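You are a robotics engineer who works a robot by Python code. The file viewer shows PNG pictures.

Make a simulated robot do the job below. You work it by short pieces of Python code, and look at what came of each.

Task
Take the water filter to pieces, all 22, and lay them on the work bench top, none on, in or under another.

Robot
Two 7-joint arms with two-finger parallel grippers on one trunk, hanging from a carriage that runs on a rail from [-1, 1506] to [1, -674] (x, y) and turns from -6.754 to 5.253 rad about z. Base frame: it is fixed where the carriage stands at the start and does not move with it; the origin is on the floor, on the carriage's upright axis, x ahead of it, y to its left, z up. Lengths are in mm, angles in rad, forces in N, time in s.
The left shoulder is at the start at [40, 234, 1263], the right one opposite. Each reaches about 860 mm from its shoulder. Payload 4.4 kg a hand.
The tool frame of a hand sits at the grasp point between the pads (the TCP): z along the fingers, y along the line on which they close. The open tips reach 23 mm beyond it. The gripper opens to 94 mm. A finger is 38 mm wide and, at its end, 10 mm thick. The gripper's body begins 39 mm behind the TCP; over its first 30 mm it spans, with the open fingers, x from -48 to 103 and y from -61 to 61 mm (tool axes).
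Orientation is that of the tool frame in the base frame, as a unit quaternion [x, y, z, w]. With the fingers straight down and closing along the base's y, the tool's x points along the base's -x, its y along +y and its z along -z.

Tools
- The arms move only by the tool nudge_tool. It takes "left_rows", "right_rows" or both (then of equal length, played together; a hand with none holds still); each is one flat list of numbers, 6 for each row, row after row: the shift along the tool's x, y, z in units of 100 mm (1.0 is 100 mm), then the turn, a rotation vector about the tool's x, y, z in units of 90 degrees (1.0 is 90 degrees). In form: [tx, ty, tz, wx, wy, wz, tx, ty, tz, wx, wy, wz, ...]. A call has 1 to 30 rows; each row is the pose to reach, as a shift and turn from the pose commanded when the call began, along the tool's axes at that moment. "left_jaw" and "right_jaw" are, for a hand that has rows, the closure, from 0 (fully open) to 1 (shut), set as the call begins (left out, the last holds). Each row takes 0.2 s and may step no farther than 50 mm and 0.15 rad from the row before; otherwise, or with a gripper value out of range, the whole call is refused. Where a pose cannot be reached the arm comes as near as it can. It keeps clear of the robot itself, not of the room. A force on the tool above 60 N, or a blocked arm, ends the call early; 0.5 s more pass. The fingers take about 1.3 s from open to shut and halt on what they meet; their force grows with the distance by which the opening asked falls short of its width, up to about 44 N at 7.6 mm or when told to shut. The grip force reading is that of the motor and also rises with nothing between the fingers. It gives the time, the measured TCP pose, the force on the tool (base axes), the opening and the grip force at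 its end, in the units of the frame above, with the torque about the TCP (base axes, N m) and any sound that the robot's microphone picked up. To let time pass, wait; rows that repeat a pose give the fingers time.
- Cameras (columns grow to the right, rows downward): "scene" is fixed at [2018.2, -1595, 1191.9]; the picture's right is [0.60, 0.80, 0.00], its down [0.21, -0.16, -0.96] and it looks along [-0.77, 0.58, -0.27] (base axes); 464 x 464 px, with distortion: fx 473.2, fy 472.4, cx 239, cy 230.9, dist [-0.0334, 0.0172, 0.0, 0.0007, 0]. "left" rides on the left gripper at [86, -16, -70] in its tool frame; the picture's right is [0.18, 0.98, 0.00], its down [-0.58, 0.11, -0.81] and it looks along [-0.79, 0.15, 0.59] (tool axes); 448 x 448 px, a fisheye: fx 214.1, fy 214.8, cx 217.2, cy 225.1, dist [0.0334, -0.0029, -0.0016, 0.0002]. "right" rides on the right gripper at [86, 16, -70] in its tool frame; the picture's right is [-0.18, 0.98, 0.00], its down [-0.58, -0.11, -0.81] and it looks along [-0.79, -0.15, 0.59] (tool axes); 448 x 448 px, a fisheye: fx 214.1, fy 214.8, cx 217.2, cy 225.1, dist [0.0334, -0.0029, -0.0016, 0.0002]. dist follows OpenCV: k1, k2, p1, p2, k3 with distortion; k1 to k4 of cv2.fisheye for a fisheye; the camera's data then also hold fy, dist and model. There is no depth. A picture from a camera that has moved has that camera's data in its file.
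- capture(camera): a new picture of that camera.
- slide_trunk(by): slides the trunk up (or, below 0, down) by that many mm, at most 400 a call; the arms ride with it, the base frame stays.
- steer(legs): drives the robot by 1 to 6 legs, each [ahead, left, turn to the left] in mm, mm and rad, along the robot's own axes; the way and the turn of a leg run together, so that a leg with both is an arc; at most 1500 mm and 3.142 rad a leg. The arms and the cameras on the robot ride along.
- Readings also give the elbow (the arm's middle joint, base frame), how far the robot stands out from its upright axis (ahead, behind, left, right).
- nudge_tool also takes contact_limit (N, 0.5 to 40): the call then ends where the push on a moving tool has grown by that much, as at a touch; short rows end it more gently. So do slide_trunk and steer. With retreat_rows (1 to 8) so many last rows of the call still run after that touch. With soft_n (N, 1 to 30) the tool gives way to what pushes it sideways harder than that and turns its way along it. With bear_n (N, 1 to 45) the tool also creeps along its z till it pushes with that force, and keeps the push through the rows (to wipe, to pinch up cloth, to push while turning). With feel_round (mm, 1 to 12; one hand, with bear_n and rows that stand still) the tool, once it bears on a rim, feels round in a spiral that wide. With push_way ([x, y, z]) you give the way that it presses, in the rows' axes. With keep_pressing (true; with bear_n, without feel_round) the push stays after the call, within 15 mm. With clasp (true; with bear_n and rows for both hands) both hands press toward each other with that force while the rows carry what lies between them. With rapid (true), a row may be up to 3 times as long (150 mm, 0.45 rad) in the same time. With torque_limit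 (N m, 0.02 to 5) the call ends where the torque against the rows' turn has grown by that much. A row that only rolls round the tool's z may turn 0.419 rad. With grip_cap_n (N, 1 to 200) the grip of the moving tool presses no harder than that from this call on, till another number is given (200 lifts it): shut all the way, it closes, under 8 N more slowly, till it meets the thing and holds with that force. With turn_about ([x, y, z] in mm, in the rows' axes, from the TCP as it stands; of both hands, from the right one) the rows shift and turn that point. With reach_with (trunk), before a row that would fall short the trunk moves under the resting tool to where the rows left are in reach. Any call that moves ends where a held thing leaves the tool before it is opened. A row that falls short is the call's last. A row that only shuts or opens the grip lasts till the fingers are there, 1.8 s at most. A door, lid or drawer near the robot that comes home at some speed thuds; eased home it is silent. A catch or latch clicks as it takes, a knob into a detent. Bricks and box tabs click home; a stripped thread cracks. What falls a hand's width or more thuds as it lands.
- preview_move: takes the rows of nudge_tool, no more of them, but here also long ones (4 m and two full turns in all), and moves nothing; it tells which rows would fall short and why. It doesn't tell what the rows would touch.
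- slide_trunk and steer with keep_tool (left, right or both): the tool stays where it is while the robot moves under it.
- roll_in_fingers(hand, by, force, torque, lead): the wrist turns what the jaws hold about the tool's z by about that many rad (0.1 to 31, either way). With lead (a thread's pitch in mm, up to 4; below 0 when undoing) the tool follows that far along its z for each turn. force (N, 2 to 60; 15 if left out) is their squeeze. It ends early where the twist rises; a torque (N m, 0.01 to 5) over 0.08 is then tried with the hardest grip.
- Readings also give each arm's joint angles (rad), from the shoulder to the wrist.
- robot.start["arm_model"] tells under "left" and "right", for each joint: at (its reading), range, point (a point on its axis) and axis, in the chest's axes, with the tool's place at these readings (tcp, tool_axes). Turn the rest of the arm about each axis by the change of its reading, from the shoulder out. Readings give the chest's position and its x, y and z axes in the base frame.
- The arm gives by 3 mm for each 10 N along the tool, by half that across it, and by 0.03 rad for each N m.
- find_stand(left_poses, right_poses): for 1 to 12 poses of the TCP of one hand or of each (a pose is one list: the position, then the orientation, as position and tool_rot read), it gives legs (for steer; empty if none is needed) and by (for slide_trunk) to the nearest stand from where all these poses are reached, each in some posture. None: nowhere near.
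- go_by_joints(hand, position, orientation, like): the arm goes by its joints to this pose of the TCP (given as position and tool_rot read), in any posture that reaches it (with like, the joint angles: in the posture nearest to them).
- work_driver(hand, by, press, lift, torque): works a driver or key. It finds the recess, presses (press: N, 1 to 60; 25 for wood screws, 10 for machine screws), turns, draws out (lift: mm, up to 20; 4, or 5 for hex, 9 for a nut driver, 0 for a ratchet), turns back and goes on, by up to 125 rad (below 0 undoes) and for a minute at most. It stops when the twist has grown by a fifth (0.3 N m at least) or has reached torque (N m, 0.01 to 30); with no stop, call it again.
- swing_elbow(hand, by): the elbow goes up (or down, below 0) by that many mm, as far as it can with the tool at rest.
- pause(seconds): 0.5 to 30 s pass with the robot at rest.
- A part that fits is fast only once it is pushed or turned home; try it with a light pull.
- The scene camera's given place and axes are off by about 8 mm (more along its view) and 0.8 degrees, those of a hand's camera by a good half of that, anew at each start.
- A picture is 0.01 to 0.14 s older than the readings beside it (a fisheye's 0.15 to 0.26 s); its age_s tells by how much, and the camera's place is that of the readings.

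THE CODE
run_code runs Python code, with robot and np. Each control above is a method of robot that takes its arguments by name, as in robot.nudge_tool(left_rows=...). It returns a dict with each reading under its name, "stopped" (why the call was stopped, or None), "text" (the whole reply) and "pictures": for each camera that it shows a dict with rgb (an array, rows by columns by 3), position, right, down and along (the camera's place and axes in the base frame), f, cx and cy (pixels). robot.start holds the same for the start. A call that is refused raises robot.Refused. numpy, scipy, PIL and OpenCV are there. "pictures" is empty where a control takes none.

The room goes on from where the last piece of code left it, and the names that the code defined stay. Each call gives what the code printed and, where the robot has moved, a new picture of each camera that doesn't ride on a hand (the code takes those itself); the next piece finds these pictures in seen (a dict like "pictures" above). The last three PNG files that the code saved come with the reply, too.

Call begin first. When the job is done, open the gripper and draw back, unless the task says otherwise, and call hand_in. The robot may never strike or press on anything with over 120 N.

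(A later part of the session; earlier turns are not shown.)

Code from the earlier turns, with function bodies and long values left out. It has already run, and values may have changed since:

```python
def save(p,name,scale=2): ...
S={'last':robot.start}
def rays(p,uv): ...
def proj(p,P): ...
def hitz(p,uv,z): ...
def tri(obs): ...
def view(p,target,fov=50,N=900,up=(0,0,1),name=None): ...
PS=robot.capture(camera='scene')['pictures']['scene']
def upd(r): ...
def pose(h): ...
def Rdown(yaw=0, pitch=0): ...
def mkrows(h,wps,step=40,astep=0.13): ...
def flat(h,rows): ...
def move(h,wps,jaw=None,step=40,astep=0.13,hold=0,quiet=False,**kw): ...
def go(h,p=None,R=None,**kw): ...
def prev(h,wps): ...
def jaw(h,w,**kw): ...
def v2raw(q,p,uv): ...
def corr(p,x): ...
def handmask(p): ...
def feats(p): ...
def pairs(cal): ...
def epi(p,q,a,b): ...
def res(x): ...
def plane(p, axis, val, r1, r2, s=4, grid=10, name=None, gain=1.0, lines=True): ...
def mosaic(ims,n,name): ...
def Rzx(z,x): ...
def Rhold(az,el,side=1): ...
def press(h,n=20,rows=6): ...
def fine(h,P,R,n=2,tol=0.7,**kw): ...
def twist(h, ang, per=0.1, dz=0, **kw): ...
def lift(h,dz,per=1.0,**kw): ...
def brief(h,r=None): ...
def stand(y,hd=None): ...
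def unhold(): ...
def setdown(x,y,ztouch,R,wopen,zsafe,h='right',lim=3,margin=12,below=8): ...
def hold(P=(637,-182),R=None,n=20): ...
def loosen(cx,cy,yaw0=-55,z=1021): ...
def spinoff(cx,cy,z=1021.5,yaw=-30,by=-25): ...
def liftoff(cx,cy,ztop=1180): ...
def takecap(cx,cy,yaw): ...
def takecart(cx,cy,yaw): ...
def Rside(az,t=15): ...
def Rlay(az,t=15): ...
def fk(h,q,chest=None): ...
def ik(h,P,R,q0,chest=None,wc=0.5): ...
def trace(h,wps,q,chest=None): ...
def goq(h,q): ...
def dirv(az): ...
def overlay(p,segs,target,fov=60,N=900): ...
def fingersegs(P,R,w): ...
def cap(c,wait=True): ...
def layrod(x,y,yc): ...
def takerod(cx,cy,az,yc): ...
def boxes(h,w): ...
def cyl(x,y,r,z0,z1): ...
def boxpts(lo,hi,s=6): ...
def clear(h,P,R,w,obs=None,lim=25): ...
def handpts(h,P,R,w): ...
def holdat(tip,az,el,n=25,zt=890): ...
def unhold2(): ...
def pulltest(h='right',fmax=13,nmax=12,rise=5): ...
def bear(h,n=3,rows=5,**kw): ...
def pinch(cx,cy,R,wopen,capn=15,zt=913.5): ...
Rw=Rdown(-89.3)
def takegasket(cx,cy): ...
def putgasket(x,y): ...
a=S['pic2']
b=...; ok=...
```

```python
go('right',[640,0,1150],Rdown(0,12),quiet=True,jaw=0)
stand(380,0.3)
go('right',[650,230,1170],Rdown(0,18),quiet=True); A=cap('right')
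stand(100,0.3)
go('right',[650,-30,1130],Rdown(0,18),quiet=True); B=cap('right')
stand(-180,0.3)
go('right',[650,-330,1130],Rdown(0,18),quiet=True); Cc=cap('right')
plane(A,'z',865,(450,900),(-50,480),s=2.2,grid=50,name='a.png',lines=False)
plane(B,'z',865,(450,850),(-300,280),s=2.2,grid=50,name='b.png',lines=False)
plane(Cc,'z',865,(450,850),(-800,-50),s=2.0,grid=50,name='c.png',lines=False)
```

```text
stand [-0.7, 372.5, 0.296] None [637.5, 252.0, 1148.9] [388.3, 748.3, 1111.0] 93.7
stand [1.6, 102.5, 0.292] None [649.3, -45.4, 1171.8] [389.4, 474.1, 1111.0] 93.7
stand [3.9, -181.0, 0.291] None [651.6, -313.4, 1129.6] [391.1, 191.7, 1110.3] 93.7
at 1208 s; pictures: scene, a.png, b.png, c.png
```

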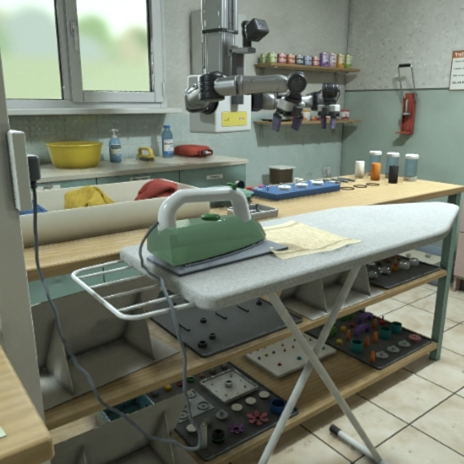

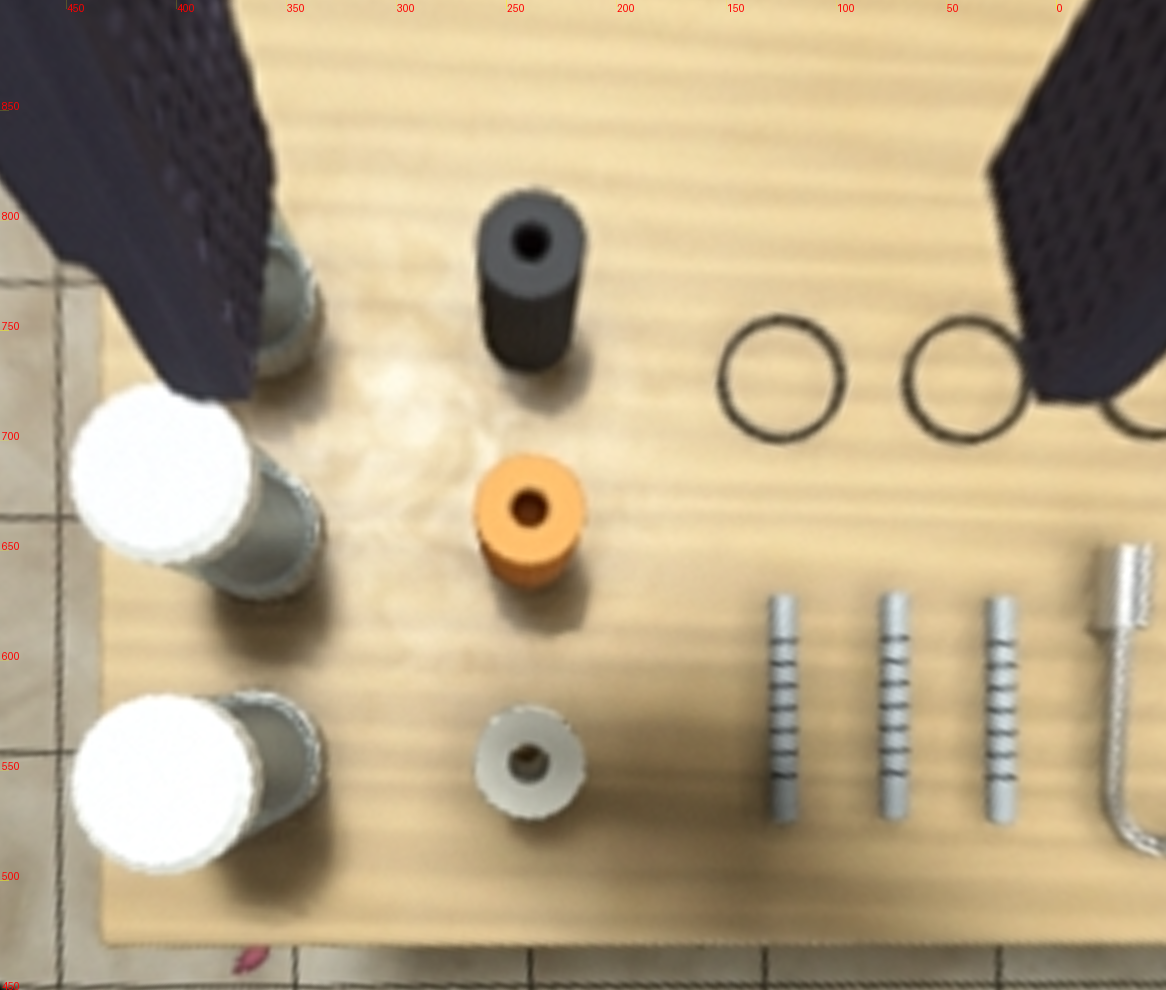

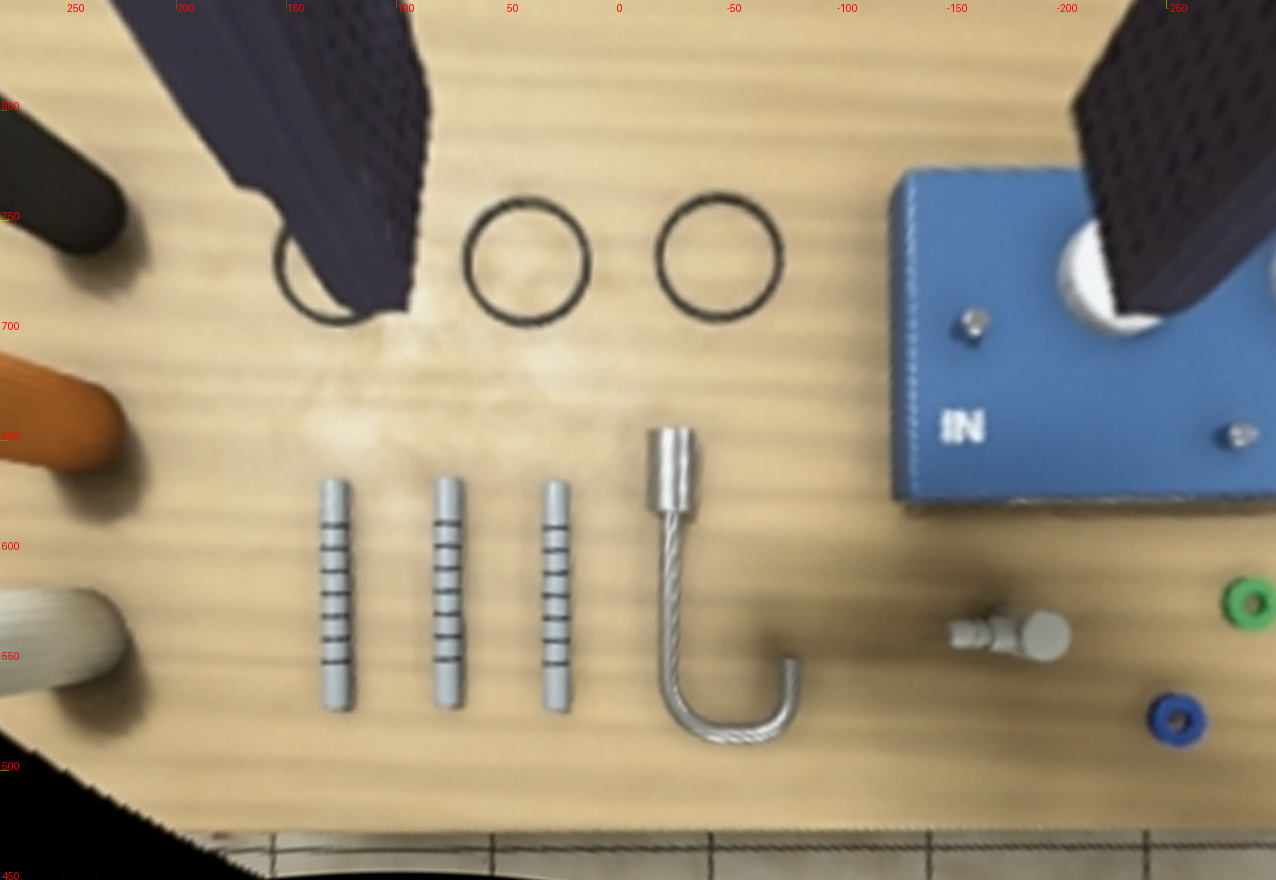

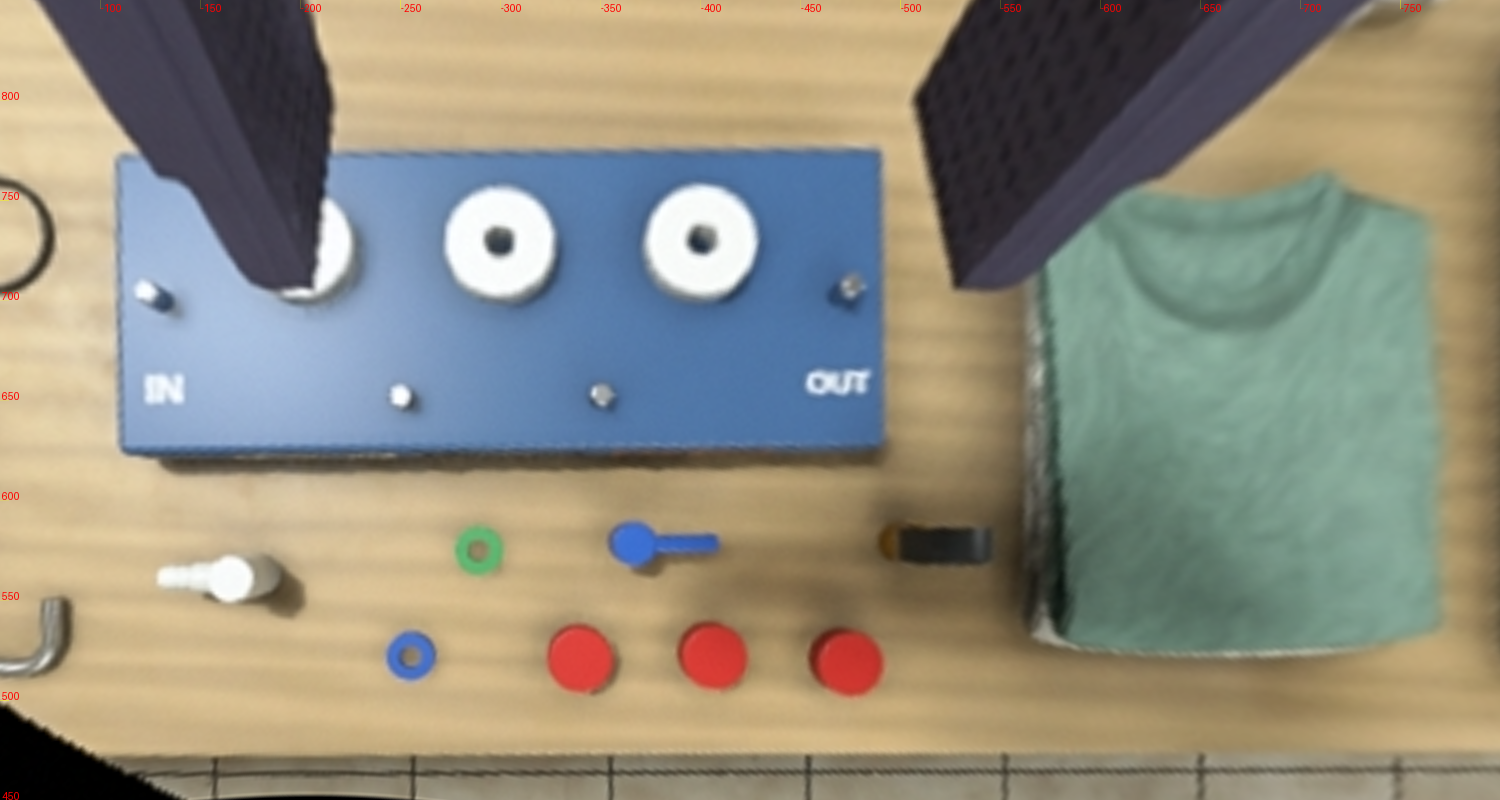

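```python
go('right',[450,-330,1170],Rdown(0,0),jaw=0)
go('left',[380,170,1170],None,jaw=0,hold=2)
upd(robot.pause(seconds=2)); brief('right'); brief('left')
s=cap('scene')
mosaic([view(PS,[700,-200,900],40,N=800)['rgb'],view(s,[700,-200,900],40,N=800)['rgb']],2,'a.png')
```

```text
t=1209.2 right p=[ 450.8 -330.2 1169.8] z=[ 0.004 -0.002 -1.   ] yaw=-0.5 F=[-0.2, -0.2, 0.2] T=[-0.02, 0.03, 0.02] w=93.7 ff=0.0
t=1211.1 left p=[ 380.9  168.9 1170. ] z=[ 0.003 -0.002 -1.   ] yaw=-73.2 F=[0.4, -0.2, -0.1] T=[-0.01, -0.01, 0.01] w=94.0 ff=0.0
t=1213.1 right p=[ 451.  -330.  1169.8] z=[ 0.  0. -1.] yaw=-0.3 F=[0.3, 0.3, -0.3] T=[-0.01, -0.04, -0.03] w=93.7 ff=0.0
t=1213.1 left p=[ 380.9  168.8 1169.9] z=[ 0.003 -0.002 -1.   ] yaw=-73.2 F=[-0.1, 0.2, -0.2] T=[0.0, -0.01, 0.0] w=94.0 ff=0.0
at 1213 s; pictures: scene, a.png
```

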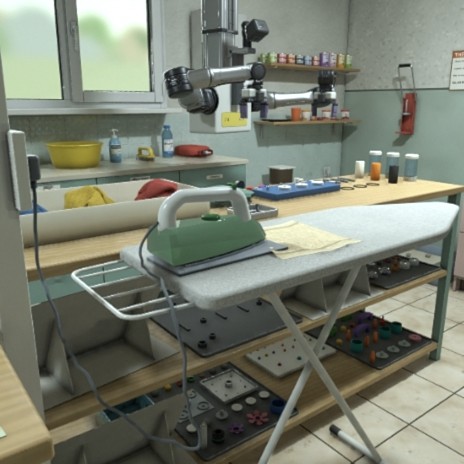

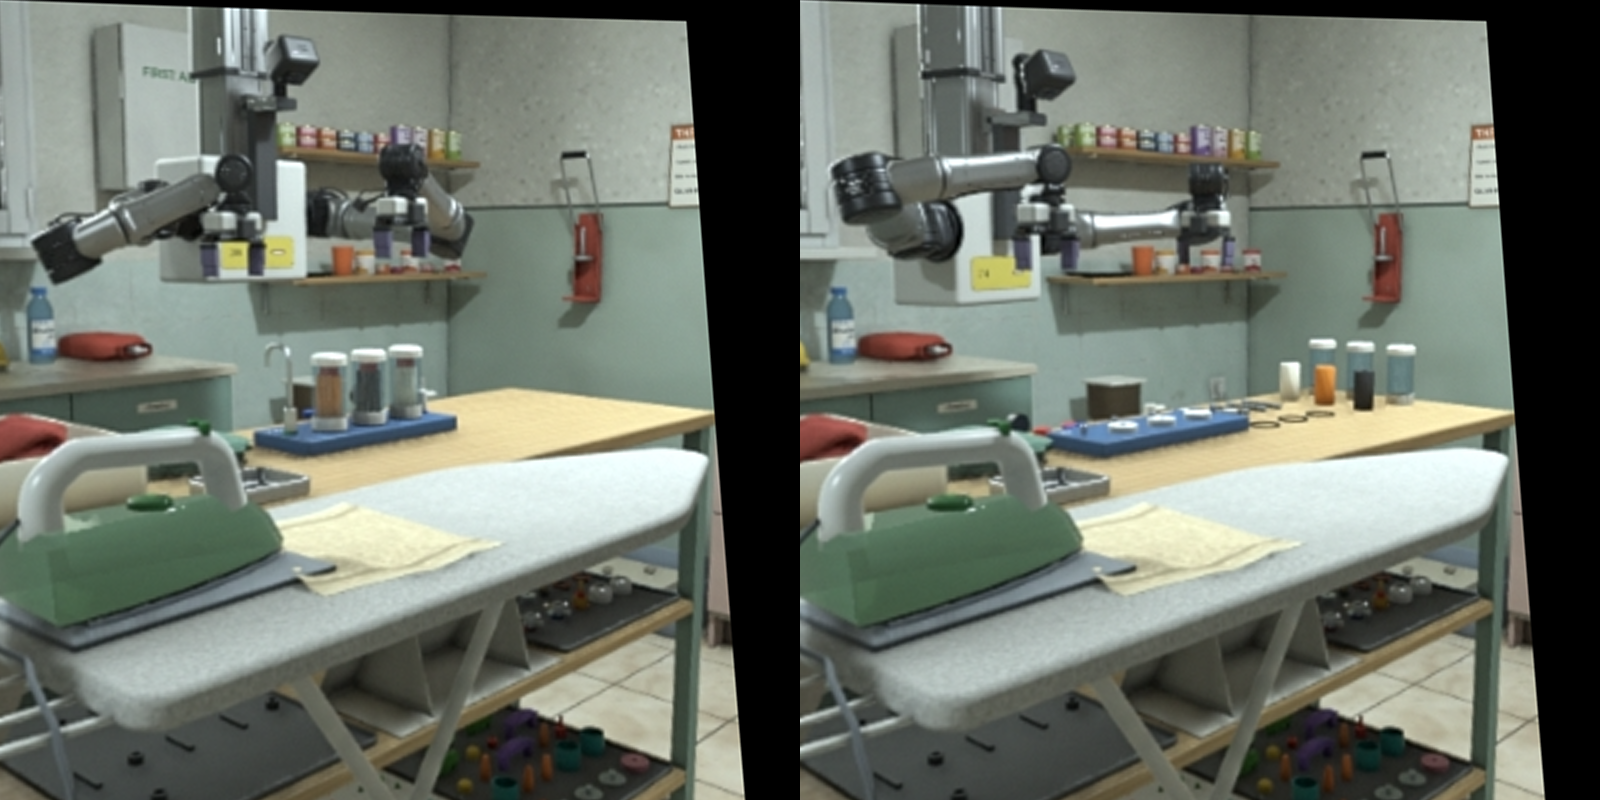

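Request:
hand_in()

```text
Handed in.
```

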